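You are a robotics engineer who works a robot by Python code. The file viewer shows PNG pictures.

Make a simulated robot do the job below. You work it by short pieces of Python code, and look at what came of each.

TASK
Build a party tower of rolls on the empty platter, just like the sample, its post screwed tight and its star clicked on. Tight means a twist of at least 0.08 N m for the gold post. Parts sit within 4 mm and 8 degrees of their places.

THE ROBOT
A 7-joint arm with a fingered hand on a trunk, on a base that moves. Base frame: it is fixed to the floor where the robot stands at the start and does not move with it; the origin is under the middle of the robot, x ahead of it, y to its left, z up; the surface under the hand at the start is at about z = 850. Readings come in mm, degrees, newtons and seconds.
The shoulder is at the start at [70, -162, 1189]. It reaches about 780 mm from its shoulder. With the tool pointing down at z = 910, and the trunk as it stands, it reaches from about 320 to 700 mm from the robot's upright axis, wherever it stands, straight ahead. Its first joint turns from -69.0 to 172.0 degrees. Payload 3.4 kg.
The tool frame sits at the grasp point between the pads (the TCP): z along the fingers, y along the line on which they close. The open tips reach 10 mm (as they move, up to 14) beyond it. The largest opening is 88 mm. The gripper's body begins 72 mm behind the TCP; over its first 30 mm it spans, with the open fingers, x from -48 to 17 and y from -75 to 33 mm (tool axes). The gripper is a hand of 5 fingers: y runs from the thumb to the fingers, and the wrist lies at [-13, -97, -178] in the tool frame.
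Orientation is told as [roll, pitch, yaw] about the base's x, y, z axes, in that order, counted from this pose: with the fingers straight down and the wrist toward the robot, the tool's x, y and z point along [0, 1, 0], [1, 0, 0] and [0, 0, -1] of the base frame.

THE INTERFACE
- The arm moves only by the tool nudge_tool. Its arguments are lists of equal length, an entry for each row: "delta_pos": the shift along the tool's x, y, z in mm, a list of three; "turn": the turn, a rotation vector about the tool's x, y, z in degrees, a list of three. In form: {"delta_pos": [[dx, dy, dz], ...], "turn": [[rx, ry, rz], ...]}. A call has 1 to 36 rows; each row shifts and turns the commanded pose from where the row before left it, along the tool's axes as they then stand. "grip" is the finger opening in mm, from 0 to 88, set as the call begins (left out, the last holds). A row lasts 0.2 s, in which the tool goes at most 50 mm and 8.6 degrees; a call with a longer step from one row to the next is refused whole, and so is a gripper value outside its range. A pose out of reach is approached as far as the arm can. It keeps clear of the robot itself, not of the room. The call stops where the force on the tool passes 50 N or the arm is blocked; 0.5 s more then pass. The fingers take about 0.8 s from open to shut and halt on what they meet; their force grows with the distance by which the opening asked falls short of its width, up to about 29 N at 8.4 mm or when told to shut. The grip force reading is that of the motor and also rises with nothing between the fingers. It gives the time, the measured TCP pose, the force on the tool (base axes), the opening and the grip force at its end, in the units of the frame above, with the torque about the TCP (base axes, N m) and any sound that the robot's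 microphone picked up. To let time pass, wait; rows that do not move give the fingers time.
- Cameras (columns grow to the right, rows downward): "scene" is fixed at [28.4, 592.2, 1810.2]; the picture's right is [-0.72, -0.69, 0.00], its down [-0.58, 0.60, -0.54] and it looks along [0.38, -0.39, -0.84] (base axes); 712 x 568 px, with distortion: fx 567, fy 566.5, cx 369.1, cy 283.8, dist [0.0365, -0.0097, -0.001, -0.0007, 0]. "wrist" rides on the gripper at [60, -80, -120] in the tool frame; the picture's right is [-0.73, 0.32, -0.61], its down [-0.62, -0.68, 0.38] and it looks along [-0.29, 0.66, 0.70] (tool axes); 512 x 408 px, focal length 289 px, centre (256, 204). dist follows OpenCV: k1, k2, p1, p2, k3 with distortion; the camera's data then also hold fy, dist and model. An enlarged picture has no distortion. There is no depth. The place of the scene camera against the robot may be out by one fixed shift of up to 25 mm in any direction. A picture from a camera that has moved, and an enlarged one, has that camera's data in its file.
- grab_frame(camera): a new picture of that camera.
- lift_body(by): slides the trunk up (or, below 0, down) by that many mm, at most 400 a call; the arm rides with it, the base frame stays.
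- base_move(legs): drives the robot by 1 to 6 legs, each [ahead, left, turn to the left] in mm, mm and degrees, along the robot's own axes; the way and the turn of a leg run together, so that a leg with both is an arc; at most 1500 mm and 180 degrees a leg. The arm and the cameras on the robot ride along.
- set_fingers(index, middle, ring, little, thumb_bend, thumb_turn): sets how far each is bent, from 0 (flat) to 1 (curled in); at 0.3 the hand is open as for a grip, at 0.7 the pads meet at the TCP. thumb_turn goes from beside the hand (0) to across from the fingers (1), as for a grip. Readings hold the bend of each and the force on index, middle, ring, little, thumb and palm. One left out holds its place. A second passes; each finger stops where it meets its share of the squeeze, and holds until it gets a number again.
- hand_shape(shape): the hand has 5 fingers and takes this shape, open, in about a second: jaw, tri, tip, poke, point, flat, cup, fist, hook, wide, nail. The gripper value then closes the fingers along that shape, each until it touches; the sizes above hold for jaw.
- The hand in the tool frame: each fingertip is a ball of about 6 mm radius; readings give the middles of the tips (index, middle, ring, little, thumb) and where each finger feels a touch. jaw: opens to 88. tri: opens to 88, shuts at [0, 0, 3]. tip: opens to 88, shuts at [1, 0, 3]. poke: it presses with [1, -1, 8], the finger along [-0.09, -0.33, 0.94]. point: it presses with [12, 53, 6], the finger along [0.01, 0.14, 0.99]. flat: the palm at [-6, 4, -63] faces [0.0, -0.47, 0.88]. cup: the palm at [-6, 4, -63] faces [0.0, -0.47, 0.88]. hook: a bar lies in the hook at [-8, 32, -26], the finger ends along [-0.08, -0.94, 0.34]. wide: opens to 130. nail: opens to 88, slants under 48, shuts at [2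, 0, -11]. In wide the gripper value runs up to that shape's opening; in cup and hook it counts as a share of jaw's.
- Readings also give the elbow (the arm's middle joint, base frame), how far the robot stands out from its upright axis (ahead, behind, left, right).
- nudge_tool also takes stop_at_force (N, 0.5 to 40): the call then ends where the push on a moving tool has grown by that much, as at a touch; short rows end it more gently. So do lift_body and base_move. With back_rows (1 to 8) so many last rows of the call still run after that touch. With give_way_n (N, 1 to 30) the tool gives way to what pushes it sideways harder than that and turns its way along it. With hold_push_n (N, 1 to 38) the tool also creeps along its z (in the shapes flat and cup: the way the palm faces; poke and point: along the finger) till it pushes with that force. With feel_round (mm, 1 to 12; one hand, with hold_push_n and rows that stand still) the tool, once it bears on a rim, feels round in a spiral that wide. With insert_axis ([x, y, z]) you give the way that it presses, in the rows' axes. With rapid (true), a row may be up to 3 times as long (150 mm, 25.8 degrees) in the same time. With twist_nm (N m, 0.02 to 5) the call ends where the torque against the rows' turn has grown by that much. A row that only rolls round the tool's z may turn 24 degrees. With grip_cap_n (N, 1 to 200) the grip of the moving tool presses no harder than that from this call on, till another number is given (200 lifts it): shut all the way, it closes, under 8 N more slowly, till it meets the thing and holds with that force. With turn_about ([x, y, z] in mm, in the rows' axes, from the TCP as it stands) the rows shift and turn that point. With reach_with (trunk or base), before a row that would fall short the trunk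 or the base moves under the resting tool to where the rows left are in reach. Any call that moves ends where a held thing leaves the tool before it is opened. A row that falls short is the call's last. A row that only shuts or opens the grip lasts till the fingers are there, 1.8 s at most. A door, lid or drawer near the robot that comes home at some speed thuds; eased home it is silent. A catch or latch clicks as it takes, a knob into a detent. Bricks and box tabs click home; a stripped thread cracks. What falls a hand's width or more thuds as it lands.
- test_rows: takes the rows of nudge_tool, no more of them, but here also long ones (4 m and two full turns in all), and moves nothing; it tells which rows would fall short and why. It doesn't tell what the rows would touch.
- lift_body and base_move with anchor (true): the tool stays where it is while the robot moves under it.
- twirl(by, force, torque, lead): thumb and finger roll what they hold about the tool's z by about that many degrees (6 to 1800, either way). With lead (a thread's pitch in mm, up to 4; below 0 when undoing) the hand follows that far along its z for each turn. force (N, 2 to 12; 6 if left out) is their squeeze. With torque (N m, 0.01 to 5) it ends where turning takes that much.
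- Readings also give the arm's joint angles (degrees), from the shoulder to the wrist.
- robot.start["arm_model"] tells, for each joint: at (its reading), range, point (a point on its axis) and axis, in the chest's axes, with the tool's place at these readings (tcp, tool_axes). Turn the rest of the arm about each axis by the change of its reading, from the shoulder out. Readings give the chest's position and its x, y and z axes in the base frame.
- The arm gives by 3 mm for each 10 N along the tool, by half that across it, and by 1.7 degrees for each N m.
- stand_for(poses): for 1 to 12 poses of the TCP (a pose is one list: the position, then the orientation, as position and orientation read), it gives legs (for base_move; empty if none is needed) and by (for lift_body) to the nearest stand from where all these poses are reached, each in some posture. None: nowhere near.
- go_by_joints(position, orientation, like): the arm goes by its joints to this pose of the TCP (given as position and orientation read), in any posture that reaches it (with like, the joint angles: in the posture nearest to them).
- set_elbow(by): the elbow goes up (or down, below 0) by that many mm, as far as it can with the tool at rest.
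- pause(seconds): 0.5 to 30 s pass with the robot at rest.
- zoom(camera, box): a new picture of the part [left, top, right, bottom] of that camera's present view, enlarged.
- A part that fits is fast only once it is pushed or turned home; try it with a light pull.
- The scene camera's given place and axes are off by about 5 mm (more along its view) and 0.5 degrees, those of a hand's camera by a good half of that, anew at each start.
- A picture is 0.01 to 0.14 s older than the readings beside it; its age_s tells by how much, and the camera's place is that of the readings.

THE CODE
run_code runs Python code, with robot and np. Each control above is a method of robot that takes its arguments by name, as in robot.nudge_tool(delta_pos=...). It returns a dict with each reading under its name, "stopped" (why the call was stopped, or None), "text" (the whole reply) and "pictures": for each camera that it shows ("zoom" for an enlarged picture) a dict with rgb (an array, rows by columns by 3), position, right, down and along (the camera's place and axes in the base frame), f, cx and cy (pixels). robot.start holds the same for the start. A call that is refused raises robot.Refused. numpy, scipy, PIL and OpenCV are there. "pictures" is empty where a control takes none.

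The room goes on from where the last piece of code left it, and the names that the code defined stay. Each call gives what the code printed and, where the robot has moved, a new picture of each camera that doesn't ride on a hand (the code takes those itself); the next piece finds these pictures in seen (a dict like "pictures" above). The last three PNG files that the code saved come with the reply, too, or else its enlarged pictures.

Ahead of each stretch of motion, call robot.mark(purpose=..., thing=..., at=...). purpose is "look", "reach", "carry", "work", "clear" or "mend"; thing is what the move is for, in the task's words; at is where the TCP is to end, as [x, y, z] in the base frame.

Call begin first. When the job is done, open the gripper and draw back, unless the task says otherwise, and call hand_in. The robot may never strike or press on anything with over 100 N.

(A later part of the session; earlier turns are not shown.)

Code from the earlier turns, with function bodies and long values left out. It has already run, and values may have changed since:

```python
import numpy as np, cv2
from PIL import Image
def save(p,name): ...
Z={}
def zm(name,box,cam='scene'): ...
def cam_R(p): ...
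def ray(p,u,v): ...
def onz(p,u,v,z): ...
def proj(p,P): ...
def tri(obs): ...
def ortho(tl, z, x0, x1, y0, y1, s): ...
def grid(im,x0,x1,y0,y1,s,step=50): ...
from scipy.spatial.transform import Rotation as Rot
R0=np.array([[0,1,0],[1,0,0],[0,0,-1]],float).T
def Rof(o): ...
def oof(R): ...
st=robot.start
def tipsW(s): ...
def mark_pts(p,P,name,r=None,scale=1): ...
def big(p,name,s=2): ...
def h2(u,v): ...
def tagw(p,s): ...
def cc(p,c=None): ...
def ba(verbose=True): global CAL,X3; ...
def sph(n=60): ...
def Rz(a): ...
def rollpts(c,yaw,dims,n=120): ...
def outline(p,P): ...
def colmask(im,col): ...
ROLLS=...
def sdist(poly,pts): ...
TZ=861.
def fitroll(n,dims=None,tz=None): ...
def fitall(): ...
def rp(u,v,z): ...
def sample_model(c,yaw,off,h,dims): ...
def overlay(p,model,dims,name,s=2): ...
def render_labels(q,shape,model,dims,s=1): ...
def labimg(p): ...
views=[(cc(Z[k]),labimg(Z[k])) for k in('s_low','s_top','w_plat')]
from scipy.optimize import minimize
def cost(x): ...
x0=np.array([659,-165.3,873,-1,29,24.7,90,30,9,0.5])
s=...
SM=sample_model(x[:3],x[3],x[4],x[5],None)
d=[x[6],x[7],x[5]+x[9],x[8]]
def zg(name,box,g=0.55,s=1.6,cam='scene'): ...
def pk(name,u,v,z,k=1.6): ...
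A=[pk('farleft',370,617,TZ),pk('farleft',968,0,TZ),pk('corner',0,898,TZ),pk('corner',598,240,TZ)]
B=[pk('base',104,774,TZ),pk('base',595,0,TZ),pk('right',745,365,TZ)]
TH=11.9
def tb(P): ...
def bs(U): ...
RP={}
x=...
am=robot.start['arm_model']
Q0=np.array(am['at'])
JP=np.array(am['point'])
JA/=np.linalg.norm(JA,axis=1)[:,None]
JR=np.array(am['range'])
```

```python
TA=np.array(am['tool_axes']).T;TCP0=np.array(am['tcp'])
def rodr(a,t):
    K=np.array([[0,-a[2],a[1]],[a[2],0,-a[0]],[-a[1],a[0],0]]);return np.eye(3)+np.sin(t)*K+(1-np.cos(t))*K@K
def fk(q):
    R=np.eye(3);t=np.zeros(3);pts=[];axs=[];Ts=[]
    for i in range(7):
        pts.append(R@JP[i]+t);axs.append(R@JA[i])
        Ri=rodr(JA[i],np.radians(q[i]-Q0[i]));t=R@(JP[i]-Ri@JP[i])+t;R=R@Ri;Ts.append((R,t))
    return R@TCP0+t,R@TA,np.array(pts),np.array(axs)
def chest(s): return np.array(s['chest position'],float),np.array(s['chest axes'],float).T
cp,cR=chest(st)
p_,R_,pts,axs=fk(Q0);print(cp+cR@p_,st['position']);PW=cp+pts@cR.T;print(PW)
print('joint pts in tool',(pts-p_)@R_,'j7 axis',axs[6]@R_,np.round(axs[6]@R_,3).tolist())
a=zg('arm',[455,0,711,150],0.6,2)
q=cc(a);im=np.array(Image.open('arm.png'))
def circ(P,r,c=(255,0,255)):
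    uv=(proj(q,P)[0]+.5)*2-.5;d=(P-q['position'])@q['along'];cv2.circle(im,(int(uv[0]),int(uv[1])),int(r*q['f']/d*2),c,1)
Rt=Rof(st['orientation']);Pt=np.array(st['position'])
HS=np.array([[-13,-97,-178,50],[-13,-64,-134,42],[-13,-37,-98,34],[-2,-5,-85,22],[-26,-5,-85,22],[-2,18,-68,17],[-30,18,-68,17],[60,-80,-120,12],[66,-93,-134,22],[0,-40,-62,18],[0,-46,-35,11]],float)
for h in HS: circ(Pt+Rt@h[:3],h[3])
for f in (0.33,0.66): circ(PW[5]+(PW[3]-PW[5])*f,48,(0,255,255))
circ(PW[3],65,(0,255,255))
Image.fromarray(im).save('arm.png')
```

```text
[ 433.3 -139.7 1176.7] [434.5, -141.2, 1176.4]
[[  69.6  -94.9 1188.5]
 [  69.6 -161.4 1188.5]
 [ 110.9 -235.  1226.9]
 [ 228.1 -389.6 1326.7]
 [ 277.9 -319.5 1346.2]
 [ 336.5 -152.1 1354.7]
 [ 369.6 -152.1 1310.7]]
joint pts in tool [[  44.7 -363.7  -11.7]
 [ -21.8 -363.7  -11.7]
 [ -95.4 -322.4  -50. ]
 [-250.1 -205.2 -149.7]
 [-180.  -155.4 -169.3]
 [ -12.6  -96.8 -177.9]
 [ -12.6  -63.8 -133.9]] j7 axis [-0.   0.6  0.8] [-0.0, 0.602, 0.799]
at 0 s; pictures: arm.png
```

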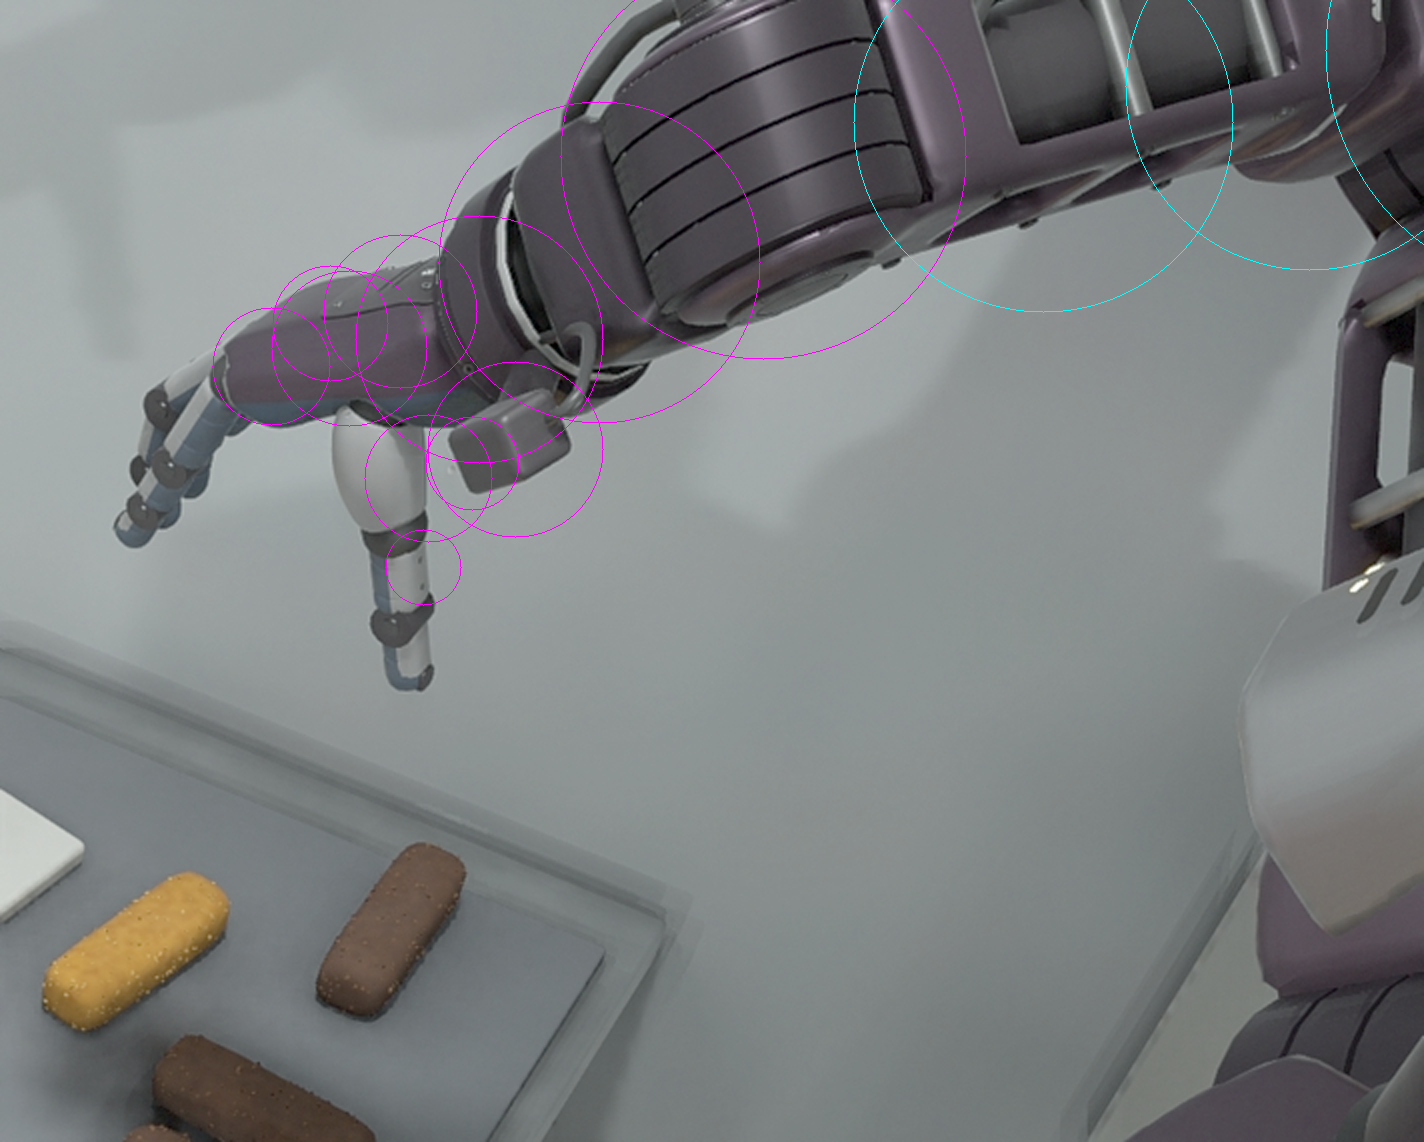

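```python
SH=JP[1].copy();WR=JP[5].copy()
def sp1(a,p,q):
    p=p-a*(a@p);q=q-a*(a@q);return np.arctan2(a@np.cross(p,q),p@q)
def dec3(a1,a2,a3,R):
    p=a3;q=R@a3;c=a1@a2
    al=(c*(a2@p)-a1@q)/(c*c-1);be=(c*(a1@q)-a2@p)/(c*c-1);n=np.cross(a1,a2)
    g2=(1-al*al-be*be-2*al*be*c)/(n@n)
    if g2<0: return []
    out=[]
    for g in (np.sqrt(g2),-np.sqrt(g2)):
        z=al*a1+be*a2+g*n;t2=sp1(a2,p,z);t1=sp1(a1,z,q)
        R3=(rodr(a1,t1)@rodr(a2,t2)).T@R;out.append(np.degrees([t1,t2,sp1(a3,a2,R3@a2)]))
    return out
q4s=np.linspace(2,144,143);W4=np.array([JP[3]+rodr(JA[3],np.radians(q-Q0[3]))@(WR-JP[3])-SH for q in q4s]);D4=np.linalg.norm(W4,axis=1)
i0=np.argmax(D4);print('reach',D4.max(),q4s[i0],D4[-1])
WT=(WR-TCP0)@TA
def wrap(a): return (a+180)%360-180
def frame(n,e):
    n=n/np.linalg.norm(n);e=e-n*(n@e);e/=np.linalg.norm(e);return np.stack([n,e,np.cross(n,e)],1)
def swdirs(n):
    up=np.array([0,0,1.]);e0=up-n*(n@up);e0/=np.linalg.norm(e0);return e0,np.cross(n,e0)
def ik(p,R,sw):
    # chest axes; sw: 0 elbow up, 90 elbow to the right, 180 down
    W=p+R@WT-SH;d=np.linalg.norm(W)
    if d>D4[i0]-2 or d<D4[-1]: return []
    q4=np.interp(-d,-D4[i0:],q4s[i0:]);R4=rodr(JA[3],np.radians(q4-Q0[3]));w0=JP[3]+R4@(WR-JP[3])-SH
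    n=W/d;e0,e1=swdirs(n);e=e0*np.cos(np.radians(sw))+e1*np.sin(np.radians(sw))
    Rs=frame(n,e)@frame(w0,JP[3]-SH).T
    Rw=(Rs@R4).T@R@TA.T;out=[]
    for a in dec3(JA[0],JA[1],JA[2],Rs):
        for b in dec3(JA[4],JA[5],JA[6],Rw):
            q=wrap(Q0+np.r_[a,q4-Q0[3],b]);out.append(q)
    return out
def swof(q):
    p,R,pts,_=fk(q);n=pts[5]-SH;n/=np.linalg.norm(n);e0,e1=swdirs(n);e=pts[3]-SH;return np.degrees(np.arctan2(e@e1,e@e0))
def jm(q): return np.minimum(q-JR[:,0],JR[:,1]-q).min()
print(swof(Q0),[ (q.round(1),jm(q)) for q in ik(TCP0,TA,swof(Q0))])
def hand_spheres(gap):
    t=gap/2+6;kn=max(t+5,32+ (gap-30)*0.36);S=[list(h) for h in HS[:9]]
    for x,dz,dy in((5,3,0),(-9,4,0),(-23,1,0),(-36,-12,0)):
        xk=x*1.0+ (3 if x>0 else 0)
        S+= [[x,t,dz,6.5],[x,t+2,dz-13,7.5],[xk,(t+2+kn)/2+1,dz-24,7.5],[xk,kn,min(dz-36,-36),8],[xk,(kn+22)/2,-52,9]]
    S+=[[0,-t,2,6.5],[0,-t-1,-13,8.5],[0,-(t+1)*0.75-0.25*36,-33,10],[0,-(t+1)*0.35-0.65*36,-60,17]]
    return np.array(S,float)
def sd_box(P,c,yaw,h):
    d=np.abs((P-c)@Rz(yaw))-h;return np.linalg.norm(np.maximum(d,0),axis=1)+np.minimum(d.max(1),0)
def sd_cyl(P,c,r,z0,z1):
    d=np.stack([np.linalg.norm(P[:,:2]-c[:2],axis=1)-r,np.abs(P[:,2]-(z0+z1)/2)-(z1-z0)/2],1);return np.linalg.norm(np.maximum(d,0),axis=1)+np.minimum(d.max(1),0)
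OB={}
def setroll(n,x,y,yaw,z=None): OB[n]=('rbox',np.array([x,y,(TZ if z is None else z)+12.5]),yaw,np.array([45,15.3,12.5]))
for n,x in RP.items(): setroll(n,*x)
OB['sample']=('box',np.array([659,-165.8,973]),-0.8,np.array([45,45,100]))
OB['splat']=('box',np.array([659,-165.8,866]),-0.8,np.array([78,137,7]))
OB['spost']=('cyl',np.array([659,-165.8]),12,1070,1115);OB['sstar']=('box',np.array([658.5,-165.5,1128]),-0.8,np.array([4,24,22]))
OB['syel']=('cyl',np.array([660,-65.]),24,870,908);OB['sred']=('cyl',np.array([657,-267.]),24,870,908)
OB['sign']=('box',np.array([752,-166,868]),-0.8,np.array([12,58,10]))
OB['post']=('cyl',np.array([615,64.]),7,860,1098);OB['stand']=('cyl',np.array([615,64.]),11,860,882)
PC=np.array([482.6,304.]);PY=10.7
OB['plat']=('box',np.array([*PC,866]),PY,np.array([78,137,6.5]));OB['socket']=('cyl',PC,10,860,888)
OB['star']=('box',np.array([427.3,-70.4,890]),25,np.array([11,24,29]))
def cupfit(box,col):
    z=robot.zoom(camera='scene',box=box)['pictures']['zoom'];im=cv2.GaussianBlur(np.asarray(z['rgb']).astype(np.float32),(0,0),1.2);r,g,b=im[...,0],im[...,1],im[...,2]
    m=((r>2*g)&(r>90)) if col=='red' else ((g>1.7*b)&(g>0.7*r)&(r>g)&(r>150))
    k,lab=cv2.connectedComponents(m.astype(np.uint8));l=lab[285,356];vv,uu=np.nonzero(lab==l);return z,uu.mean(),vv.mean()
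zr=cupfit([278-40,195-32,278+40,195+32],'red');zy=cupfit([159-40,316-32,159+40,316+32],'yel')
CR=onz(cc(zr[0]),zr[1],zr[2],TZ+34);CY=onz(cc(zy[0]),zy[1],zy[2],TZ+34);print(CR,tb(CR),CY,tb(CY))
OB['red']=('cyl',CR[:2],23,860,895);OB['yel']=('cyl',CY[:2],23,860,895)
OB['tray']=('box',bs([560,740,860]),TH,np.array([280,270,40]))
UW,VW=836,-533
def clear(S,skip=(),ob=None,detail=False):
    P=S[:,:3];r=S[:,3];U=tb(P);out={'farwall':UW-U[:,0]-r,'rightwall':U[:,1]-VW-r,'table':sd_box(U,np.array([560,-30,TZ-30]),0,np.array([274,500,30]))-r}
    for n,o in (OB if ob is None else ob).items():
        if n in skip: continue
        if o[0]=='box': out[n]=sd_box(P,o[1],o[2],o[3])-r
        elif o[0]=='rbox': out[n]=sd_box(P,o[1],o[2],o[3]-8)-8-r
        else: out[n]=sd_cyl(P,*o[1:])-r
    L=sorted((round(float(v.min()),1),n,int(v.argmin())) for n,v in out.items() if n not in skip)
    return L[:4] if detail else L[0]
def hs_world(p,R,gap):
    S=hand_spheres(gap);S[:,:3]=p+S[:,:3]@R.T;return S
def arm_spheres(q,cp,cR):
    _,_,pts,_=fk(q);S=[[*(pts[5]+(pts[3]-pts[5])*f),r] for f,r in((0.2,48),(0.4,45),(0.6,45),(0.8,52),(1,64))]+[[*(pts[3]+(SH-pts[3])*f),55] for f in(0.3,0.6,0.9)]
    S=np.array(S);S[:,:3]=cp+S[:,:3]@cR.T;return S
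def Rtool(yaw,lean=0,pitch=0):
    # yaw in base axes; lean>0: wrist toward the index side; pitch>0: wrist toward the thumb side
    return Rz(yaw)@R0@Rot.from_euler('x',-pitch,degrees=True).as_matrix()@Rot.from_euler('y',-lean,degrees=True).as_matrix()
print(Rtool(0,30)@WT,Rtool(0,0,10)@WT)
```

```text
reach 572.9508891124431 12.0 234.90304876843413
80.67084510110902 [(array([ 132.9,   52.5, -103.5,  125.5,   87.8,  -80.8,   72.8]), np.float64(0.18991916028308253)), (array([ 132.9,   52.5, -103.5,  125.5,  -92.2,   80.8, -107.2]), np.float64(0.18407197239599782)), (array([-47.1, 127.5,  76.5, 125.5,  87.8, -80.8,  72.8]), np.float64(0.18991916028308253)), (array([ -47.1,  127.5,   76.5,  125.5,  -92.2,   80.8, -107.2]), np.float64(0.18407197239599782))]
[756.3 132.9 895. ] [767.5 -25.9 895. ] [688.  482.7 895. ] [772.7 330.4 895. ]
[-96.8  78.  160.4] [-126.3  -12.6  158.4]
at 0 s; pictures: 062_zoom.png, 063_zoom.png
```

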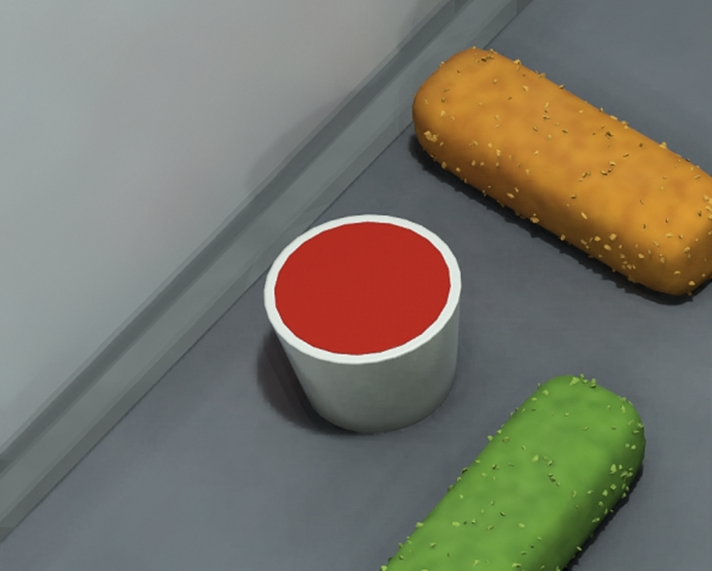

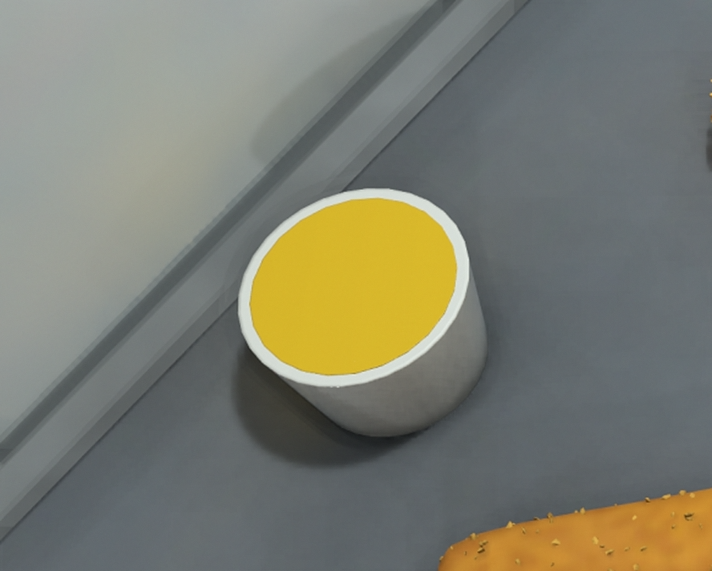

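```python
def rollgrasp(n,yawnear,off=0,lean=0,pitch=0,h=16):
    x,y,a=RP[n];yaw=a-90;yaw=yaw+180*round((yawnear+TH-yaw)/180)
    p=np.array([x,y,TZ+h])+Rz(yaw)@[0,off,0];return p,Rtool(yaw,lean,pitch)
PZ=873.
def place(l,s,yawrel=None):
    d=Rz(PY)@([s*28.5,0,0] if l%2==0 else [0,s*28.5,0]);return np.array([*PC,PZ+24.9*l+16])+d,Rtool(PY+((0 if l%2==0 else 90) if yawrel is None else yawrel))
G={'o2':rollgrasp('o2',-56,4),'o3':rollgrasp('o3',-45,4),'o4+':rollgrasp('o4',90,4),'o4-':rollgrasp('o4',-90,4),'o5-':rollgrasp('o5',-69,4),'o5+':rollgrasp('o5',111,4),'o6':rollgrasp('o6',0,4),'o1+':rollgrasp('o1',85,4),'o1l':rollgrasp('o1',85,4,10),
'g1':rollgrasp('g1',0,4,0,5),'g2':rollgrasp('g2',0,18,35,4),'g3':rollgrasp('g3',0,4),'g3l':rollgrasp('g3',0,8,20),'g4':rollgrasp('g4',0,4),'g5':rollgrasp('g5',0,4),'g6':rollgrasp('g6',0,4),'b1':rollgrasp('b1',73,4),'b2':rollgrasp('b2',0,4),'b3':rollgrasp('b3',85,4),'b4':rollgrasp('b4',0,4),
'yel':(np.array([*CY[:2],TZ+26]),Rtool(TH)),'red':(np.array([*CR[:2],TZ+26]),Rtool(TH-30)),'red90':(np.array([*CR[:2],TZ+26]),Rtool(TH+60)),'post':(np.array([615,64,1075]),Rtool(TH)),'star':(np.array([427,-70,900]),Rtool(25)),
'L1':place(0,1),'L2':place(1,1),'L2-':place(1,1,-90),'L6':place(5,1),'L7':place(6,-1),'L8':place(7,-1),'postin':(np.array([*PC,1090]),Rtool(TH)),'postup':(np.array([*PC,1275]),Rtool(TH))}
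for n,(p,R) in G.items():
    k=n.rstrip('+-l').replace('90','').replace('ye','yel')
    print(n,clear(hs_world(p,R,58 if k in('red','yel') else 42),skip=(k,'table'),detail=True)[:3])
def standpose(u,v,hd,lift): 
    c=bs([u,v,0]);return np.array([c[0],c[1],1188.5+lift]),Rz(TH+hd)
def body_clear(S,cp,cR):
    L=(S[:,:3]-cp)@cR
    return min((sd_box(L,np.array([35,0,0]),0,np.array([85,85,115]))-S[:,3]).min(),(sd_box(L,np.array([-110,0,-200]),0,np.array([65,125,700]))-S[:,3]).min(),(sd_cyl(L,np.array([30,0]),95,100,400)-S[:,3]).min())
def feas(p,R,cp,cR,skip=(),sws=range(0,180,10),mc=12,mj=4,flip=False):
    pl=(p-cp)@cR;Rl=cR.T@R;ok=[]
    for sw in sws:
        for q in ik(pl,Rl,sw):
            if jm(q)<mj or (q[5]>0)!=flip or q[2]>60: continue
            S=arm_spheres(q,cp,cR)
            if clear(S,skip)[0]>mc and body_clear(np.vstack([S[:5],hs_world(p,R,42)[:2]]),cp,cR)>0: ok.append(sw);break
    return ok
def rng(ok): return '-' if not ok else f'{ok[0]}..{ok[-1]}' + ('' if len(ok)==(ok[-1]-ok[0])//10+1 else '*')
stands=[(120,150,0,0),(120,150,0,120),(180,150,0,150),(180,60,0,150),(150,50,20,150),(150,-50,0,150),(200,-150,0,100),(200,-100,20,150)]
print('      ',stands)
for n,(p,R) in G.items():
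    print(n.ljust(7),*[ (rng(feas(p,R,*standpose(*s)))+'|'+rng(feas(p,R,*standpose(*s),flip=True))).ljust(17) for s in stands])
```

```text
o2 [(52.2, 'b1', 24), (58.7, 'o3', 30), (76.0, 'yel', 31)]
o3 [(26.7, 'yel', 11), (28.5, 'o4', 30), (53.4, 'plat', 29)]
o4+ [(13.7, 'tray', 11), (37.4, 'o3', 30), (55.3, 'plat', 30)]
o4- [(17.2, 'tray', 31), (26.6, 'o3', 11), (50.0, 'plat', 20)]
o5- [(27.3, 'tray', 31), (29.9, 'plat', 19), (67.0, 'g5', 24)]
o5+ [(18.4, 'tray', 26), (35.2, 'plat', 29), (89.7, 'g5', 30)]
o6 [(20.4, 'splat', 9), (22.1, 'b3', 30), (48.7, 'b2', 30)]
o1+ [(9.2, 'red', 16), (24.2, 'farwall', 0), (36.7, 'g3', 11)]
o1l [(9.3, 'red', 16), (33.5, 'g3', 11), (37.8, 'farwall', 24)]
g1 [(2.9, 'farwall', 12), (23.9, 'sample', 8), (36.9, 'rightwall', 0)]
g2 [(9.9, 'farwall', 22), (22.8, 'sign', 30), (30.8, 'sample', 0)]
g3 [(-2.2, 'post', 0), (1.2, 'red', 21), (49.4, 'o1', 24)]
g3l [(6.8, 'red', 24), (42.5, 'b1', 12), (60.6, 'post', 1)]
g4 [(-4.5, 'post', 17), (-0.2, 'stand', 15), (64.7, 'splat', 24)]
g5 [(16.2, 'g6', 30), (21.0, 'plat', 19), (81.3, 'o5', 11)]
g6 [(2.9, 'g5', 24), (72.5, 'o5', 11), (86.2, 'plat', 21)]
b1 [(18.6, 'g3', 30), (53.3, 'post', 0), (54.6, 'o2', 11)]
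b2 [(28.3, 'o6', 11), (38.0, 'rightwall', 0), (84.3, 'b3', 11)]
b3 [(0.7, 'b4', 19), (40.7, 'b2', 30), (49.4, 'o6', 24)]
b4 [(32.9, 'star', 12), (37.1, 'b3', 24), (62.8, 'o6', 24)]
yel [(13.2, 'farwall', 17), (23.9, 'o3', 29), (67.6, 'o2', 29)]
red [(9.9, 'g3', 29), (13.3, 'o1', 24), (20.1, 'farwall', 12)]
red90 [(8.3, 'farwall', 27), (20.4, 'o1', 29), (20.7, 'post', 8)]
post [(149.1, 'sample', 24), (161.5, 'sstar', 4), (176.7, 'farwall', 27)]
star [(31.1, 'b4', 29), (115.3, 'splat', 24), (119.1, 'b3', 24)]
L1 [(-7.5, 'socket', 29), (6.0, 'plat', 14), (73.8, 'o2', 11)]
L2 [(17.4, 'socket', 29), (30.9, 'plat', 14), (100.7, 'o3', 24)]
L2- [(15.4, 'socket', 14), (30.9, 'plat', 14), (85.5, 'g5', 24)]
L6 [(117.0, 'socket', 29), (130.5, 'plat', 14), (160.5, 'g5', 9)]
L7 [(139.9, 'socket', 14), (155.4, 'plat', 14), (159.0, 'g5', 29)]
L8 [(154.7, 'post', 0), (164.8, 'socket', 14), (180.3, 'plat', 14)]
postin [(192.4, 'socket', 14), (207.0, 'plat', 14), (216.8, 'g5', 29)]
postup [(256.8, 'farwall', 27), (287.6, 'post', 24), (376.9, 'socket', 14)]
       [(120, 150, 0, 0), (120, 150, 0, 120), (180, 150, 0, 150), (180, 60, 0, 150), (150, 50, 20, 150), (150, -50, 0, 150), (200, -150, 0, 100), (200, -100, 20, 150)]
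o2      -|-               -|-               -|-               -|-               -|-               -|-               -|-               -|-              
o3      -|-               -|-               -|-               -|-               -|-               -|-               -|-               -|-              
o4+     -|-               -|-               -|-               -|-               -|-               -|-               -|-               -|-              
o4-     -|-               -|-               -|-               -|-               -|-               -|-               -|-               -|-              
o5-     -|-               -|-               -|-               -|-               -|-               -|-               -|-               -|-              
o5+     50..130|50..130   70..160|70..160   80..170|80..170   -|-               60..170|60..170   -|-               -|-               -|-              
o6      0..130*|0..90     40..170|40..170*  30..160|30..160*  30..170|30..170*  0..130*|0..130*   90..150|-         130..150|-        80..100|-        
o1+     -|-               -|-               -|-               -|-               -|-               -|-               -|-               -|40..40         
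o1l     -|-               -|-               -|-               70..170|40..170   60..160|30..160   -|-               -|-               40..40|40..40    
g1      -|-               -|-               -|-               -|-               -|-               -|-               140..170|-        40..160*|30..160*
g2      40..170*|40..100* -|-               40..170|-         40..170*|40..40   30..170*|-        -|-               -|-               -|-              
g3      -|-               150..170|-        160..170|-        -|-               170..170|-        -|-               -|-               -|-              
g3l     50..90|50..90     50..170|50..90    50..170|50..70    50..170*|50..170* 50..170*|50..170* 50..170|50..170*  -|-               50..50|50..50    
g4      60..90|60..90     50..170|-         50..170|-         60..170|-         50..170|-         60..170*|60..170* 60..60|60..60     -|-              
g5      -|-               -|-               -|-               -|-               -|-               -|-               -|-               -|-              
g6      -|-               -|-               -|-               -|-               -|-               -|-               -|-               -|-              
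b1      -|-               -|-               -|-               -|-               -|-               -|-               -|-               -|-              
b2      0..130*|0..130    20..150*|20..150  0..130*|0..130    70..130|70..130   90..100|90..100   70..150|70..150*  90..110|100..110  -|-              
b3      0..70*|0..70      40..80|30..80     40..70|20..70     30..90|30..90     80..80|80..80     100..110|100..110 -|-               80..90|80..90    
b4      10..120|0..120*   20..140*|20..140* 70..140|70..140   20..130|20..130*  90..100|90..100   90..140|140..140  -|-               -|-              
yel     -|-               -|-               -|-               -|-               -|-               -|-               -|-               -|-              
red     -|-               160..170|-        170..170|-        -|-               -|-               -|-               -|-               -|-              
red90   -|-               -|-               60..60|40..60     60..150|40..150   60..150|40..150   -|-               -|-               50..170*|170..170
post    50..90|50..90     40..100|40..100   40..100*|40..100* 60..80|60..80     30..80|30..80     40..70|40..70     20..60|20..60     50..50|50..50    
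star    -|-               50..140|70..140*  30..130*|30..130* 20..130|20..130*  0..100*|0..100*   90..170|-         -|-               -|-              
L1      40..60|40..60     50..80|50..80     60..70|60..60     60..70|60..70     60..60|60..60     -|-               -|-               -|-              
L2      50..120|40..120*  50..140|50..140   50..150|60..150*  50..160|50..160*  50..160|60..160*  80..150|80..150   -|-               50..170|50..170* 
L2-     -|-               -|-               -|-               -|-               -|-               -|-               -|-               -|-              
L6      50..110|40..70    50..130|40..130   50..130|50..130*  40..130|50..80    50..130|50..90    60..150|130..150  -|-               40..150|40..110  
L7      0..50|0..50       30..50|30..50     40..40|40..40     -|-               30..40|30..40     -|-               -|-               -|-              
L8      50..110|40..110   50..120|50..120   50..120|50..120*  40..120|40..80    50..120|50..90    30..130|30..40    80..120|80..90    40..120|40..120  
postin  10..50|10..50     20..60|20..60     20..50|20..50     50..50|50..50     30..50|30..50     -|-               -|-               -|-              
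postup  20..40|20..40     10..50|10..50     20..50|20..50     10..40|10..40     10..40|10..40     -|-               -|-               30..30|30..30
at 0 s; pictures: none, as the robot has not moved
```

```python
import time,itertools
def why(n,s,sws=range(0,180,20)):
    p,R=G[n];cp,cR=standpose(*s);pl=(p-cp)@cR;Rl=cR.T@R
    for sw in sws:
        qs=[q for q in ik(pl,Rl,sw) if q[5]<0]
        if not qs: print(sw,'out of reach');continue
        q=max(qs,key=lambda q:np.minimum(q-JR[:,0],JR[:,1]-q)[:3].min());S=arm_spheres(q,cp,cR)
        print(sw,q.round(),'jm',round(jm(q)),clear(S),'body',round(body_clear(np.vstack([S[:5],hs_world(p,R,42)[:2]]),cp,cR)))
why('g5',(120,150,0,120));why('o2',(180,150,0,150));why('b1',(180,150,0,150));why('yel',(180,150,0,150))
t=time.time()
names=['o2','o3','o4+','o4-','o5-','o5+','g5','g6','b1','yel','red','red90','g3l','g4','post','L1','L2','L7','L8','postin','postup']
stands=[(100,160,45,100),(180,160,45,100),(180,160,45,200),(180,160,70,150),(100,160,70,150),(150,160,90,150),(220,160,30,150),(100,160,70,50)]
print('      ',stands)
for n in names:
    p,R=G[n];print(n.ljust(7),*[ (rng(feas(p,R,*standpose(*s)))).ljust(19) for s in stands])
print(time.time()-t)
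```

```text
0 [ 104.  -62. -168.  112.   33.  -50. -166.] jm -39 (177.9, 'g6', 0) body 32
20 [  96.  -47. -161.  112.   34.  -59.  176.] jm -24 (177.0, 'g6', 0) body 66
40 [  89.  -33. -153.  112.   32.  -69.  160.] jm -10 (174.2, 'g6', 0) body 87
60 [  80.  -20. -144.  112.   27.  -78.  144.] jm 3 (167.6, 'g5', 0) body 96
80 [  69.   -9. -134.  112.   20.  -85.  127.] jm -4 (141.1, 'post', 4) body 104
100 [  57.    1. -122.  112.   12.  -90.  110.] jm -9 (121.0, 'post', 4) body 105
120 [  43.    7. -108.  112.    2.  -92.   93.] jm -11 (129.7, 'star', 4) body 105
140 [ 28.  10. -93. 112.  -8. -91.  75.] jm -10 (99.9, 'star', 4) body 105
160 [ 13.   8. -77. 112. -17. -87.  58.] jm -6 (84.7, 'table', 4) body 105
0 out of reach
20 out of reach
40 out of reach
60 out of reach
80 out of reach
100 out of reach
120 out of reach
140 out of reach
160 out of reach
0 [  83.   -2.  180.   55. -110.  -37. -132.] jm -33 (33.3, 'post', 0) body 196
20 [  81.    6. -162.   55. -135.  -29. -123.] jm -15 (21.3, 'post', 1) body 205
40 [  77.   14. -143.   55. -170.  -24. -103.] jm -6 (7.5, 'post', 1) body 211
60 [  71.   20. -123.   55.  151.  -26.  -80.] jm 13 (-6.9, 'post', 1) body 212
80 [  63.   23. -102.   55.  121.  -33.  -66.] jm 43 (-20.1, 'post', 1) body 206
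100 [ 54.  23. -80.  55.  99. -42. -60.] jm 39 (-26.4, 'post', 1) body 197
120 [ 45.  20. -59.  55.  82. -52. -60.] jm 29 (-21.3, 'post', 1) body 184
140 [ 39.  14. -39.  55.  66. -61. -63.] jm 20 (-10.9, 'post', 1) body 169
160 [ 34.   7. -20.  55.  51. -70. -69.] jm 11 (2.2, 'post', 1) body 153
0 out of reach
20 out of reach
40 out of reach
60 out of reach
80 out of reach
100 out of reach
120 out of reach
140 out of reach
160 out of reach
       [(100, 160, 45, 100), (180, 160, 45, 100), (180, 160, 45, 200), (180, 160, 70, 150), (100, 160, 70, 150), (150, 160, 90, 150), (220, 160, 30, 150), (100, 160, 70, 50)]
o2      50..60              50..50              40..60              50..50              30..60              20..60*             50..50              10..40             
o3      50..60              50..50              50..60              50..50              40..60              30..60              50..50              -                  
o4+     50..170             50..160             50..170             40..160             40..170*            40..150             50..170             60..140            
o4-     -                   -                   -                   -                   -                   -                   -                   -                  
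o5-     -                   50..50              -                   50..60              50..50              50..50              -                   -                  
o5+     50..140             60..150             50..170             50..160             40..150             30..140             60..170             20..130*           
g5      -                   -                   -                   -                   140..160            10..10              -                   -                  
g6      -                   -                   -                   -                   -                   -                   -                   -                  
b1      -                   -                   20..160*            -                   0..140*             80..90              40..50              0..20              
yel     40..170             50..110             40..170             40..170             40..170             30..150             50..170             20..120*           
red     150..170            20..40              20..170*            120..120            0..120*             90..90              40..170*            0..50              
red90   -                   20..90*             0..70*              -                   -                   -                   60..110             -                  
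g3l     50..170             50..170*            20..170             80..130             70..130             90..90              40..170*            0..110             
g4      10..150*            0..110*             0..110              -                   90..100             -                   10..120             30..30             
post    0..110*             -                   0..70               -                   0..0                -                   -                   -                  
L1      -                   -                   140..160            110..120            30..140             90..90              -                   20..60             
L2      60..130             60..130             40..150             10..130*            0..130*             100..100            60..150             0..120             
L7      -                   -                   -                   -                   -                   -                   -                   -                  
L8      10..110*            -                   -                   -                   20..70*             -                   -                   -                  
postin  -                   -                   -                   -                   -                   -                   -                   -                  
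postup  50..50              -                   -                   -                   -                   -                   -                   -                  
4.617353677749634
at 0 s; pictures: none, as the robot has not moved
```

```python
def vrod(a,t):
    K=np.array([[0,-a[2],a[1]],[a[2],0,-a[0]],[-a[1],a[0],0]]);return np.eye(3)+np.sin(t)[:,None,None]*K+(1-np.cos(t))[:,None,None]*(K@K)
def vsp1(a,p,q):
    p=p-np.outer(p@a,a);q=q-np.outer(q@a,a);return np.arctan2(np.cross(p,q)@a,(p*q).sum(1))
def vdec3(a1,a2,a3,R,sg):
    N=len(R);p=np.tile(a3,(N,1));q=R@a3;c=a1@a2
    al=(c*(a2@a3)-q@a1)/(c*c-1);be=(c*(q@a1)-a2@a3)/(c*c-1);n=np.cross(a1,a2)
    g=sg*np.sqrt(np.maximum((1-al*al-be*be-2*al*be*c)/(n@n),0))
    z=np.outer(al,a1)+np.outer(be,a2)+np.outer(g,n);t2=vsp1(a2,p,z);t1=vsp1(a1,z,q)
    R3=(vrod(a1,t1)@vrod(a2,t2)).transpose(0,2,1)@R
    return np.degrees(np.stack([t1,t2,vsp1(a3,np.tile(a2,(N,1)),R3@a2)],1))
def vframe(n,e):
    n=n/np.linalg.norm(n,axis=1)[:,None];e=e-n*(n*e).sum(1)[:,None];e=e/np.linalg.norm(e,axis=1)[:,None];return np.stack([n,e,np.cross(n,e)],2)
def vik(p,R,sw,s1=1,s2=1):
    W=p+R@WT-SH;d=np.linalg.norm(W,axis=1);ok=(d<D4[i0]-2)&(d>D4[-1])
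    q4=np.interp(-d,-D4[i0:],q4s[i0:]);R4=vrod(JA[3],np.radians(q4-Q0[3]));w0=JP[3]+R4@(WR-JP[3])-SH
    n=W/d[:,None];e0=np.array([0,0,1.])-n*n[:,2:3];e0/=np.linalg.norm(e0,axis=1)[:,None];e1=np.cross(n,e0)
    e=e0*np.cos(np.radians(sw))[:,None]+e1*np.sin(np.radians(sw))[:,None]
    Rs=vframe(n,e)@vframe(w0,np.tile(JP[3]-SH,(len(n),1))).transpose(0,2,1)
    Rw=(Rs@R4).transpose(0,2,1)@R@TA.T
    q=wrap(Q0+np.c_[vdec3(JA[0],JA[1],JA[2],Rs,s1),q4-Q0[3],vdec3(JA[4],JA[5],JA[6],Rw,s2)])
    return q,ok,SH+Rs@(JP[3]-SH),SH+W
for s1 in(1,-1):
    for s2 in(1,-1): print(s1,s2,vik(TCP0[None],TA[None],np.array([80.67]),s1,s2)[0])
def vjm(q): return np.minimum(q-JR[:,0],JR[:,1]-q).min(1)
def sdall(P,skip=()):
    U=tb(P);d=np.minimum(np.minimum(UW-U[:,0],U[:,1]-VW),sd_box(U,np.array([560,-30,TZ-30]),0,np.array([274,500,55])))
    for n,o in OB.items():
        if n in skip or n not in('sample','spost','sstar','post','tower','mypost'): continue
        d=np.minimum(d,sd_box(P,o[1],o[2],o[3]) if o[0]=='box' else sd_cyl(P,*o[1:]))
    return d
SW=np.arange(0,181,10.)
def vfeas(p,R,ST,skip=(),s2=1):
    ST=np.array(ST,float);N=len(ST);cp=np.c_[bs(np.c_[ST[:,:2],np.zeros(N)])[:,:2],1188.5+ST[:,3]];cR=vrod(np.array([0,0,1.]),np.radians(TH+ST[:,2]))
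    pl=np.einsum('ni,nij->nj',p-cp,cR);Rl=cR.transpose(0,2,1)@R;M=len(SW)
    q,ok,E,W=vik(np.repeat(pl,M,0),np.repeat(Rl,M,0),np.tile(SW,N),1,s2)
    j=np.where(ok,vjm(q),-99);cl=np.full(N*M,999.);bd=np.full(N*M,999.);cpm=np.repeat(cp,M,0);cRm=np.repeat(cR,M,0)
    for L,r,b in [(W,50,1)]+[(W+(E-W)*f,r,1) for f,r in((0.2,48),(0.4,45),(0.6,45),(0.8,52),(1,64))]+[(E+(SH-E)*0.35,55,0)]:
        cl=np.minimum(cl,sdall(cpm+np.einsum('nij,nj->ni',cRm,L),skip)-r)
        if b: bd=np.minimum(bd,np.minimum(np.minimum(sd_box(L,np.array([35,0,0]),0,np.array([85,85,115])),sd_box(L,np.array([-110,0,-200]),0,np.array([65,125,700]))),sd_cyl(L,np.array([30,0]),95,100,400))-r)
    return j.reshape(N,M),cl.reshape(N,M),bd.reshape(N,M)
```

```text
1 1 [[ 132.9   52.5 -103.5  125.5   87.8  -80.8   72.8]]
1 -1 [[ 132.9   52.5 -103.5  125.5  -92.2   80.8 -107.2]]
-1 1 [[-47.1 127.5  76.5 125.5  87.8 -80.8  72.8]]
-1 -1 [[ -47.1  127.5   76.5  125.5  -92.2   80.8 -107.2]]
at 0 s; pictures: none, as the robot has not moved
```

```python
t=time.time()
ST=np.array([s for s in itertools.product(range(-80,241,40),list(range(-230,171,40)),range(-30,91,15),(0,80,160,240))],float)
F={}
def width(n,skip=()):
    j,cl,bd=vfeas(*G[n],ST,skip)
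    ok=(j>3)&(cl>12)&(bd>0);return ok.sum(1)
for n in G: F[n]=width(n,('post',) if n in('g2','g4','post','star','red','L8','postin','postup') else ())
print(time.time()-t)
def best(group,k=6,mask=None):
    Wd=np.array([np.max([F[a] for a in g.split('/')],0) for g in group]);sc=Wd.min(0)*10+np.minimum(Wd,8).mean(0)
    if mask is not None: sc=np.where(mask,sc,-1)
    print(group)
    for i in np.argsort(-sc)[:k]: print('  ',ST[i],Wd[:,i])
best(['o2','o3','o4+/o4-','o5-/o5+','g5','g6','b1','yel','L1','L2'])
best(['o2','o3','o4+/o4-','b1','yel','L1','L2'])
best(['o5-/o5+','g5','g6','L1','L2'])
best(['o6','b2','b3','b4','L1','L2','L6','L7'])
best(['g1']);best(['o1+/o1l','g3l']);best(['post','postin','postup']);best(['post','postin','postup','g2','g4','L8','star','red/red90'])
```

```text
23.456355094909668
['o2', 'o3', 'o4+/o4-', 'o5-/o5+', 'g5', 'g6', 'b1', 'yel', 'L1', 'L2']
   [120.  90.  75. 240.] [17 17 15 16  3  0 16 18 13 16]
   [160.  90.  90. 240.] [12  9 17 17  2  0 17 18  9  9]
   [160. 170.  45. 240.] [ 7 11 13 14  2  0 11 15 13 14]
   [160.  50.  90. 240.] [11 11 16 17  1  0 14 18 10 14]
   [160.  90.  75. 240.] [ 8  8 16 15  1  0 12 17  9 14]
   [160. 130.  75. 240.] [ 9  7 17 16  1  0 16 17 11 14]
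['o2', 'o3', 'o4+/o4-', 'b1', 'yel', 'L1', 'L2']
   [120.  90.  75. 240.] [17 17 15 16 18 13 16]
   [160.  50.  90. 240.] [11 11 16 14 18 10 14]
   [160.  90.  90. 240.] [12  9 17 17 18  9  9]
   [160.  90.  75. 240.] [ 8  8 16 12 17  9 14]
   [160. 170.  75. 240.] [10  7 15 15 17 10 13]
   [160. 170.  45. 240.] [ 7 11 13 11 15 13 14]
['o5-/o5+', 'g5', 'g6', 'L1', 'L2']
   [-40.  90.  75. 240.] [15 17 14 18 16]
   [-40. 130.  60. 240.] [14 16 14 17 14]
   [-40. 170.  60. 240.] [15 15 13 17 14]
   [-40. 130.  75. 240.] [16 14 12 18 15]
   [-40.  90.  90. 240.] [17 15 12 18 15]
   [-40. 170.  75. 240.] [15 14 12 18 13]
['o6', 'b2', 'b3', 'b4', 'L1', 'L2', 'L6', 'L7']
   [ 40. -30.  15. 160.] [16 12  8 14 13 13 12  5]
   [ 0. 50.  0. 80.] [14 11  6 10 12 12 10  5]
   [-40.  10.  15.  80.] [14  8  6 10 15 13 10  5]
   [ 0. 90.  0. 80.] [14 12  5 10 15 11  9  5]
   [40. 90.  0. 80.] [13 10  5  9  9 11  9  5]
   [ 40.  90.   0. 160.] [16 16  5 14 14 13 10  5]
['g1']
   [  80. -230.   60.  160.] [19]
   [  80. -230.   45.  160.] [18]
   [ 200. -110.   30.  240.] [18]
   [  80. -190.   45.  160.] [18]
   [ 200. -230.   75.  240.] [17]
   [  80. -230.   30.  160.] [17]
['o1+/o1l', 'g3l']
   [200.  90.  45. 240.] [16 15]
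   [200. -70.  90. 240.] [15 15]
   [200.  10.  75. 240.] [15 18]
   [ 160. -150.   90.  240.] [16 15]
   [200. -30.  75. 240.] [14 14]
   [200.  50.  60. 240.] [15 14]
['post', 'postin', 'postup']
   [-40. 170. -15. 240.] [15 13  8]
   [-80. 170.   0. 240.] [15 15  7]
   [-80. 130.   0. 240.] [15 15  7]
   [-80.  90.   0. 240.] [15 14  7]
   [-80.  50.   0. 240.] [15  9  7]
   [-40. 170. -15. 160.] [15  9  7]
['post', 'postin', 'postup', 'g2', 'g4', 'L8', 'star', 'red/red90']
   [160. 130.   0. 160.] [ 5  4  5 16 14  8 12 15]
   [120. 130.   0.  80.] [ 4  6  5 15  9  7  8 15]
   [160. 130. -15.  80.] [ 5  4  4 15  8  9  9 15]
   [120.  90.   0.  80.] [ 4  4  5  9  7  8 10 15]
   [200. 170. -15.  80.] [ 4  4  4 15  9  9  7 14]
   [160. 170.   0.  80.] [ 4  5  4 15  9  7  7 14]
at 0 s; pictures: none, as the robot has not moved
```

```python
t=time.time()
ST=np.array([s for s in itertools.product(range(-80,241,40),list(range(-230,171,40)),range(-15,91,15),(160,240))],float)
def wid(p,R,skip=(),up=60):
    w=[]
    for dz in (0,up):
        j,cl,bd=vfeas(p+[0,0,dz],R,ST,skip);ok=(j>3)&(cl>12)&(bd>0);w.append(ok.sum(1))
    return np.minimum(*w)
def settower(l):
    if l==0: OB.pop('tower',None)
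    else: OB['tower']=('box',np.array([*PC,PZ+12.45*l]),PY,np.array([45,45,12.45*l]))
opts={'o1':['o1+','o1l'],'o2':['o2'],'o3':['o3'],'o4':['o4+'],'o5':['o5+','o5-'],'o6':['o6'],'g1':['g1'],'g3':['g3l'],'g5':['g5'],'g6':['g6'],'b1':['b1'],'b2':['b2'],'b3':['b3'],'b4':['b4']}
PK={}
for lv in (2,7):
    settower(lv)
    for n,os_ in opts.items(): PK[n,lv]=np.max([wid(*G[o]) for o in os_],0)
settower(0)
PL={l:np.minimum(wid(*place(l,1),up=40),wid(*place(l,-1),up=40)) for l in range(7)}
PL[7]=np.minimum(wid(*place(7,1),('post',)),wid(*place(7,-1),('post',)))
settower(7)
FX={'post':wid(*G['post'],('post',),up=150),'postin':wid(*G['postin'],('post','tower'),up=185),'g2':wid(*G['g2'],('post',)),'g4':wid(*G['g4'],('post',)),'star':wid(*G['star'],('post',)),'staron':wid(np.array([*PC,1130]),Rtool(PY),('post',),up=30)}
settower(0)
FX['yel']=wid(*G['yel']);FX['red']=np.maximum(wid(*G['red']),wid(*G['red90']))
print(time.time()-t)
def solve(thr):
    BIG=1e6
    def step(c,w,hist):
        i=int(np.argmin(c));pen=np.where(w>=thr,0.02*(12-np.minimum(w,12)),BIG)
        D=np.linalg.norm(ST[:,:2]-ST[i,:2],axis=1)/1000+np.abs(ST[:,2]-ST[i,2])/300+0.3*(ST[:,3]!=ST[i,3])
        mv=c[i]+1+D;return np.minimum(c,mv)+pen,np.where(c<=mv,np.arange(len(c)),i)
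    cur={frozenset():(np.zeros(len(ST)),[[] for _ in ST])}
    for k in range(14):
        l=k//2;col='ogb'[l%3];nx={}
        for used,(c,H) in cur.items():
            for n in opts:
                if n[0]!=col or n in used: continue
                if n=='b3' and 'b4' not in used: continue
                if n=='g6' and 'g5' not in used: continue
                c1,b1=step(c,PK[n,2 if l<3 else 7],None);c2,b2=step(c1,PL[l],None)
                H2=[H[b1[b2[s]]]+[(n,b2[s],s)] if c2[s]<c2.min()+3 else [] for s in range(len(ST))]
                key=used|{n}
                if key in nx:
                    c0,H0=nx[key];m=c2<c0;nx[key]=(np.where(m,c2,c0),[H2[s] if m[s] else H0[s] for s in range(len(ST))])
                else: nx[key]=(c2,H2)
        cur=nx
    (c,H),=cur.values()
    for n,a,b in [('post',FX['post'],FX['postin']),('g2',FX['g2'],PL[7]),('g4',FX['g4'],PL[7]),('star',FX['star'],FX['staron'])]:
        c1,b1=step(c,a,None);c,b2=step(c1,b,None);H=[H[b1[b2[s]]]+[(n,b2[s],s)] for s in range(len(ST))]
    i=np.argmin(c);print('thr',thr,'cost',c[i])
    for k,(n,a,b) in enumerate(H[i]): print('  L',k//2+1,n,ST[a],(PK[n,7][a] if n in opts else FX[n][a]),ST[b] if a!=b else '',PL[min(k//2,7)][b])
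solve(5);solve(8)
```

```text
40.614734411239624
thr 5 cost 11.475796117400105
  L 1 o3 [ 80. 170.  75. 240.] 6  11
  L 1 o2 [ 80. 170.  75. 240.] 9  11
  L 2 g5 [ 80. 170.  75. 240.] 5 [120. 130.  60. 240.] 13
  L 2 g3 [120. 130.  60. 240.] 17  13
  L 3 b1 [120. 130.  60. 240.] 14 [-40. 130.  60. 240.] 15
  L 3 b4 [-40. 130.  60. 240.] 10  15
  L 4 o5 [-40. 130.  60. 240.] 13 [ 200. -150.   60.  240.] 13
  L 4 o1 [ 200. -150.   60.  240.] 6  13
  L 5 g1 [ 200. -150.   60.  240.] 14 [-40. -70.  45. 240.] 5
  L 5 g6 [-40. -70.  45. 240.] 13  5
  L 6 b2 [-40. -70.  45. 240.] 11  12
  L 6 b3 [-40. -70.  45. 240.] 9  12
  L 7 o4 [160. 130.  45. 240.] 13 [-80.  50.  15. 240.] 9
  L 7 o6 [-80.  50.  15. 240.] 16  9
  L 8 post [-80.  50.  15. 240.] 8  0
  L 8 g2 [160.  10.  30. 240.] 16  9
  L 9 g4 [160.  10.  30. 240.] 12  9
  L 9 star [ -80. -110.   30.  240.] 14  0
thr 8 cost 13.6492290018991
  L 1 o2 [ 80. 130.  90. 240.] 13  9
  L 1 o3 [ 80. 130.  90. 240.] 9  9
  L 2 g3 [ 80. 130.  90. 240.] 12 [ 240. -190.   75.  240.] 14
  L 2 g1 [ 240. -190.   75.  240.] 9  14
  L 3 b1 [ 240. -190.   75.  240.] 8 [-40. -70.  45. 240.] 14
  L 3 b4 [-40. -70.  45. 240.] 16  14
  L 4 o1 [240.  50.  45. 240.] 11  12
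  L 4 o4 [240.  50.  45. 240.] 13  12
  L 5 g5 [-80.  10.  30. 240.] 14  14
  L 5 g6 [-80.  10.  30. 240.] 13  14
  L 6 b2 [-40.  10.  30. 240.] 17  11
  L 6 b3 [-40.  10.  30. 240.] 8  11
  L 7 o6 [-80.  50.  15. 240.] 16  9
  L 7 o5 [-40. 130.  60. 240.] 13 [-40. 170. -15. 240.] 8
  L 8 post [-40. 170. -15. 240.] 14  0
  L 8 g2 [240.  90.   0. 240.] 15  9
  L 9 g4 [240.  90.   0. 240.] 12  9
  L 9 star [-80.  50.   0. 240.] 14  0
at 0 s; pictures: none, as the robot has not moved
```

```python
t=time.time()
ST=np.array([s for s in itertools.product(range(-80,241,40),list(range(-230,171,40)),range(0,106,15),(240,))],float)
G.update({'g5r':rollgrasp('g5',200,4),'g6r':rollgrasp('g6',200,4),'b4r':rollgrasp('b4',194,4),'b2r':rollgrasp('b2',180,4),'o6r':rollgrasp('o6',165,4),'o2r':rollgrasp('o2',124,4),'o3r':rollgrasp('o3',135,4),'g4r':rollgrasp('g4',172,4),'starr':(np.array([427,-70,900]),Rtool(205)),'b3-':rollgrasp('b3',-95,4)})
for n in ['g5r','g6r','b4r','b2r','o6r','o2r','o3r','g4r','b3-']: print(n,clear(hs_world(*G[n],42),skip=(n[:2],'table'),detail=True)[:3])
opts={'o1':['o1+','o1l'],'o2':['o2'],'o3':['o3','o3r'],'o4':['o4+'],'o5':['o5+','o5-'],'o6':['o6'],'g1':['g1'],'g3':['g3l'],'g5':['g5','g5r'],'g6':['g6','g6r'],'b1':['b1'],'b2':['b2','b2r'],'b3':['b3','b3-'],'b4':['b4','b4r']}
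PKo={}
for lv in (2,7):
    settower(lv)
    for n,os_ in opts.items():
        for o in os_: PKo[o,lv]=wid(*G[o])
        PK[n,lv]=np.max([PKo[o,lv] for o in os_],0)
settower(0)
PLo={(l,y):np.minimum(wid(*place(l,1,y),up=40),wid(*place(l,-1,y),up=40)) for l in range(7) for y in ((0,180) if l%2==0 else (90,))}
PL={l:np.max([v for k,v in PLo.items() if k[0]==l],0) for l in range(7)}
PL[7]=np.minimum(wid(*place(7,1),('post',)),wid(*place(7,-1),('post',)))
settower(7)
FXo={('post',y):wid(np.array([615,64,1075.]),Rtool(TH+y),('post',),up=120) for y in(0,45,90)}
FXo.update({('postin',y):wid(np.array([*PC,1085.]),Rtool(TH+y),('post','tower'),up=175) for y in(0,45,90,135)})
FX={'post':np.max([v for k,v in FXo.items() if k[0]=='post'],0),'postin':np.max([v for k,v in FXo.items() if k[0]=='postin'],0),'g2':wid(*G['g2'],('post',)),'g4':wid(*G['g4'],('post',)),'star':np.maximum(wid(*G['star'],('post',)),wid(*G['starr'],('post',))),'staron':np.maximum(wid(np.array([*PC,1130]),Rtool(PY),('post',),up=30),wid(np.array([*PC,1130]),Rtool(PY+180),('post',),up=30))}
settower(0)
FX['yel']=wid(*G['yel']);FX['red']=np.maximum(wid(*G['red']),wid(*G['red90']))
print(time.time()-t)
solve(5);solve(7);solve(9)
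```

```text
g5r [(3.0, 'g6', 24), (26.2, 'plat', 29), (94.7, 'o5', 2)]
g6r [(15.6, 'g5', 30), (80.4, 'o5', 30), (93.0, 'plat', 30)]
b4r [(33.0, 'star', 4), (36.7, 'b3', 11), (44.1, 'sample', 8)]
b2r [(3.7, 'rightwall', 8), (38.4, 'o6', 30), (69.5, 'b3', 24)]
o6r [(2.3, 'sample', 0), (14.2, 'b3', 20), (20.9, 'splat', 29)]
o2r [(9.2, 'farwall', 0), (51.2, 'yel', 25), (55.6, 'o3', 16)]
o3r [(11.9, 'o4', 24), (28.0, 'farwall', 0), (40.9, 'plat', 9)]
g4r [(-21.7, 'post', 1), (1.8, 'stand', 29), (68.0, 'plat', 24)]
b3- [(2.0, 'b4', 29), (37.3, 'b2', 11), (55.3, 'o6', 11)]
31.24884819984436
thr 5 cost 7.934638495335134
  L 1 o2 [ 80. 170.  60. 240.] 8  12
  L 1 o5 [ 80. 170.  60. 240.] 3  12
  L 2 g3 [ 80. 170.  60. 240.] 18 [-40. 130.  60. 240.] 11
  L 2 g5 [-40. 130.  60. 240.] 15  11
  L 3 b4 [-40. 130.  60. 240.] 10  15
  L 3 b3 [-40. 130.  60. 240.] 12  15
  L 4 o3 [240.  50.  60. 240.] 9  11
  L 4 o4 [240.  50.  60. 240.] 12  11
  L 5 g6 [240.  50.  60. 240.] 8  6
  L 5 g1 [ 240. -150.   60.  240.] 12  6
  L 6 b1 [ 240. -150.   60.  240.] 7  11
  L 6 b2 [200.  50.  30. 240.] 7  9
  L 7 o1 [200.  50.  30. 240.] 11  5
  L 7 o6 [200.  50.  30. 240.] 5  5
  L 8 post [200.  50.  30. 240.] 5  7
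  L 8 g2 [200.  50.  30. 240.] 17 [-40. -30.  30. 240.] 10
  L 9 g4 [-40. -30.  30. 240.] 15  10
  L 9 star [-40. -30.  30. 240.] 15  10
thr 7 cost 10.222610135093543
  L 1 o2 [ 80. 130.  90. 240.] 13  9
  L 1 o3 [ 80. 130.  90. 240.] 9  9
  L 2 g3 [ 80. 130.  90. 240.] 12 [ 200. -150.   60.  240.] 14
  L 2 g1 [ 200. -150.   60.  240.] 14  14
  L 3 b4 [ 200. -150.   60.  240.] 7 [240. -30.  75. 240.] 7
  L 3 b1 [240. -30.  75. 240.] 8  7
  L 4 o1 [240. -30.  75. 240.] 8  12
  L 4 o4 [240. -30.  75. 240.] 15  12
  L 5 g5 [-80.  10.  30. 240.] 14  14
  L 5 g6 [-80.  10.  30. 240.] 13  14
  L 6 b2 [-80.  10.  30. 240.] 17 [  0. 130.  45. 240.] 8
  L 6 b3 [  0. 130.  45. 240.] 13  8
  L 7 o5 [  0. 130.  45. 240.] 9 [-80.  50.  15. 240.] 9
  L 7 o6 [-80.  50.  15. 240.] 16  9
  L 8 post [-80.  50.  15. 240.] 10  0
  L 8 g2 [160.  10.  30. 240.] 16  9
  L 9 g4 [160.  10.  30. 240.] 12  9
  L 9 star [ -80. -110.   30.  240.] 14  0
thr 9 cost 12.104281789564768
  L 1 o2 [ 80. 130.  90. 240.] 13  9
  L 1 o3 [ 80. 130.  90. 240.] 9  9
  L 2 g3 [ 80. 130.  90. 240.] 12 [-40.  90.  75. 240.] 12
  L 2 g5 [-40.  90.  75. 240.] 15  12
  L 3 b4 [-40.  90.  75. 240.] 10  15
  L 3 b3 [-40.  90.  75. 240.] 11  15
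  L 4 o5 [-40.  90.  75. 240.] 13 [ 160. -110.   75.  240.] 12
  L 4 o1 [ 160. -110.   75.  240.] 15  12
  L 5 g1 [ 200. -150.   60.  240.] 14 [-80.  10.  30. 240.] 14
  L 5 g6 [-80.  10.  30. 240.] 13  14
  L 6 b2 [-80.  10.  30. 240.] 17 [200. 170.   0. 240.] 9
  L 6 b1 [200. 170.   0. 240.] 12  9
  L 7 o4 [240. 170.  15. 240.] 12 [-80.  50.  15. 240.] 9
  L 7 o6 [-80.  50.  15. 240.] 16  9
  L 8 post [-80.  50.  15. 240.] 10  0
  L 8 g2 [160.  10.  30. 240.] 16  9
  L 9 g4 [160.  10.  30. 240.] 12  9
  L 9 star [ -80. -110.   30.  240.] 14  0
at 0 s; pictures: none, as the robot has not moved
```

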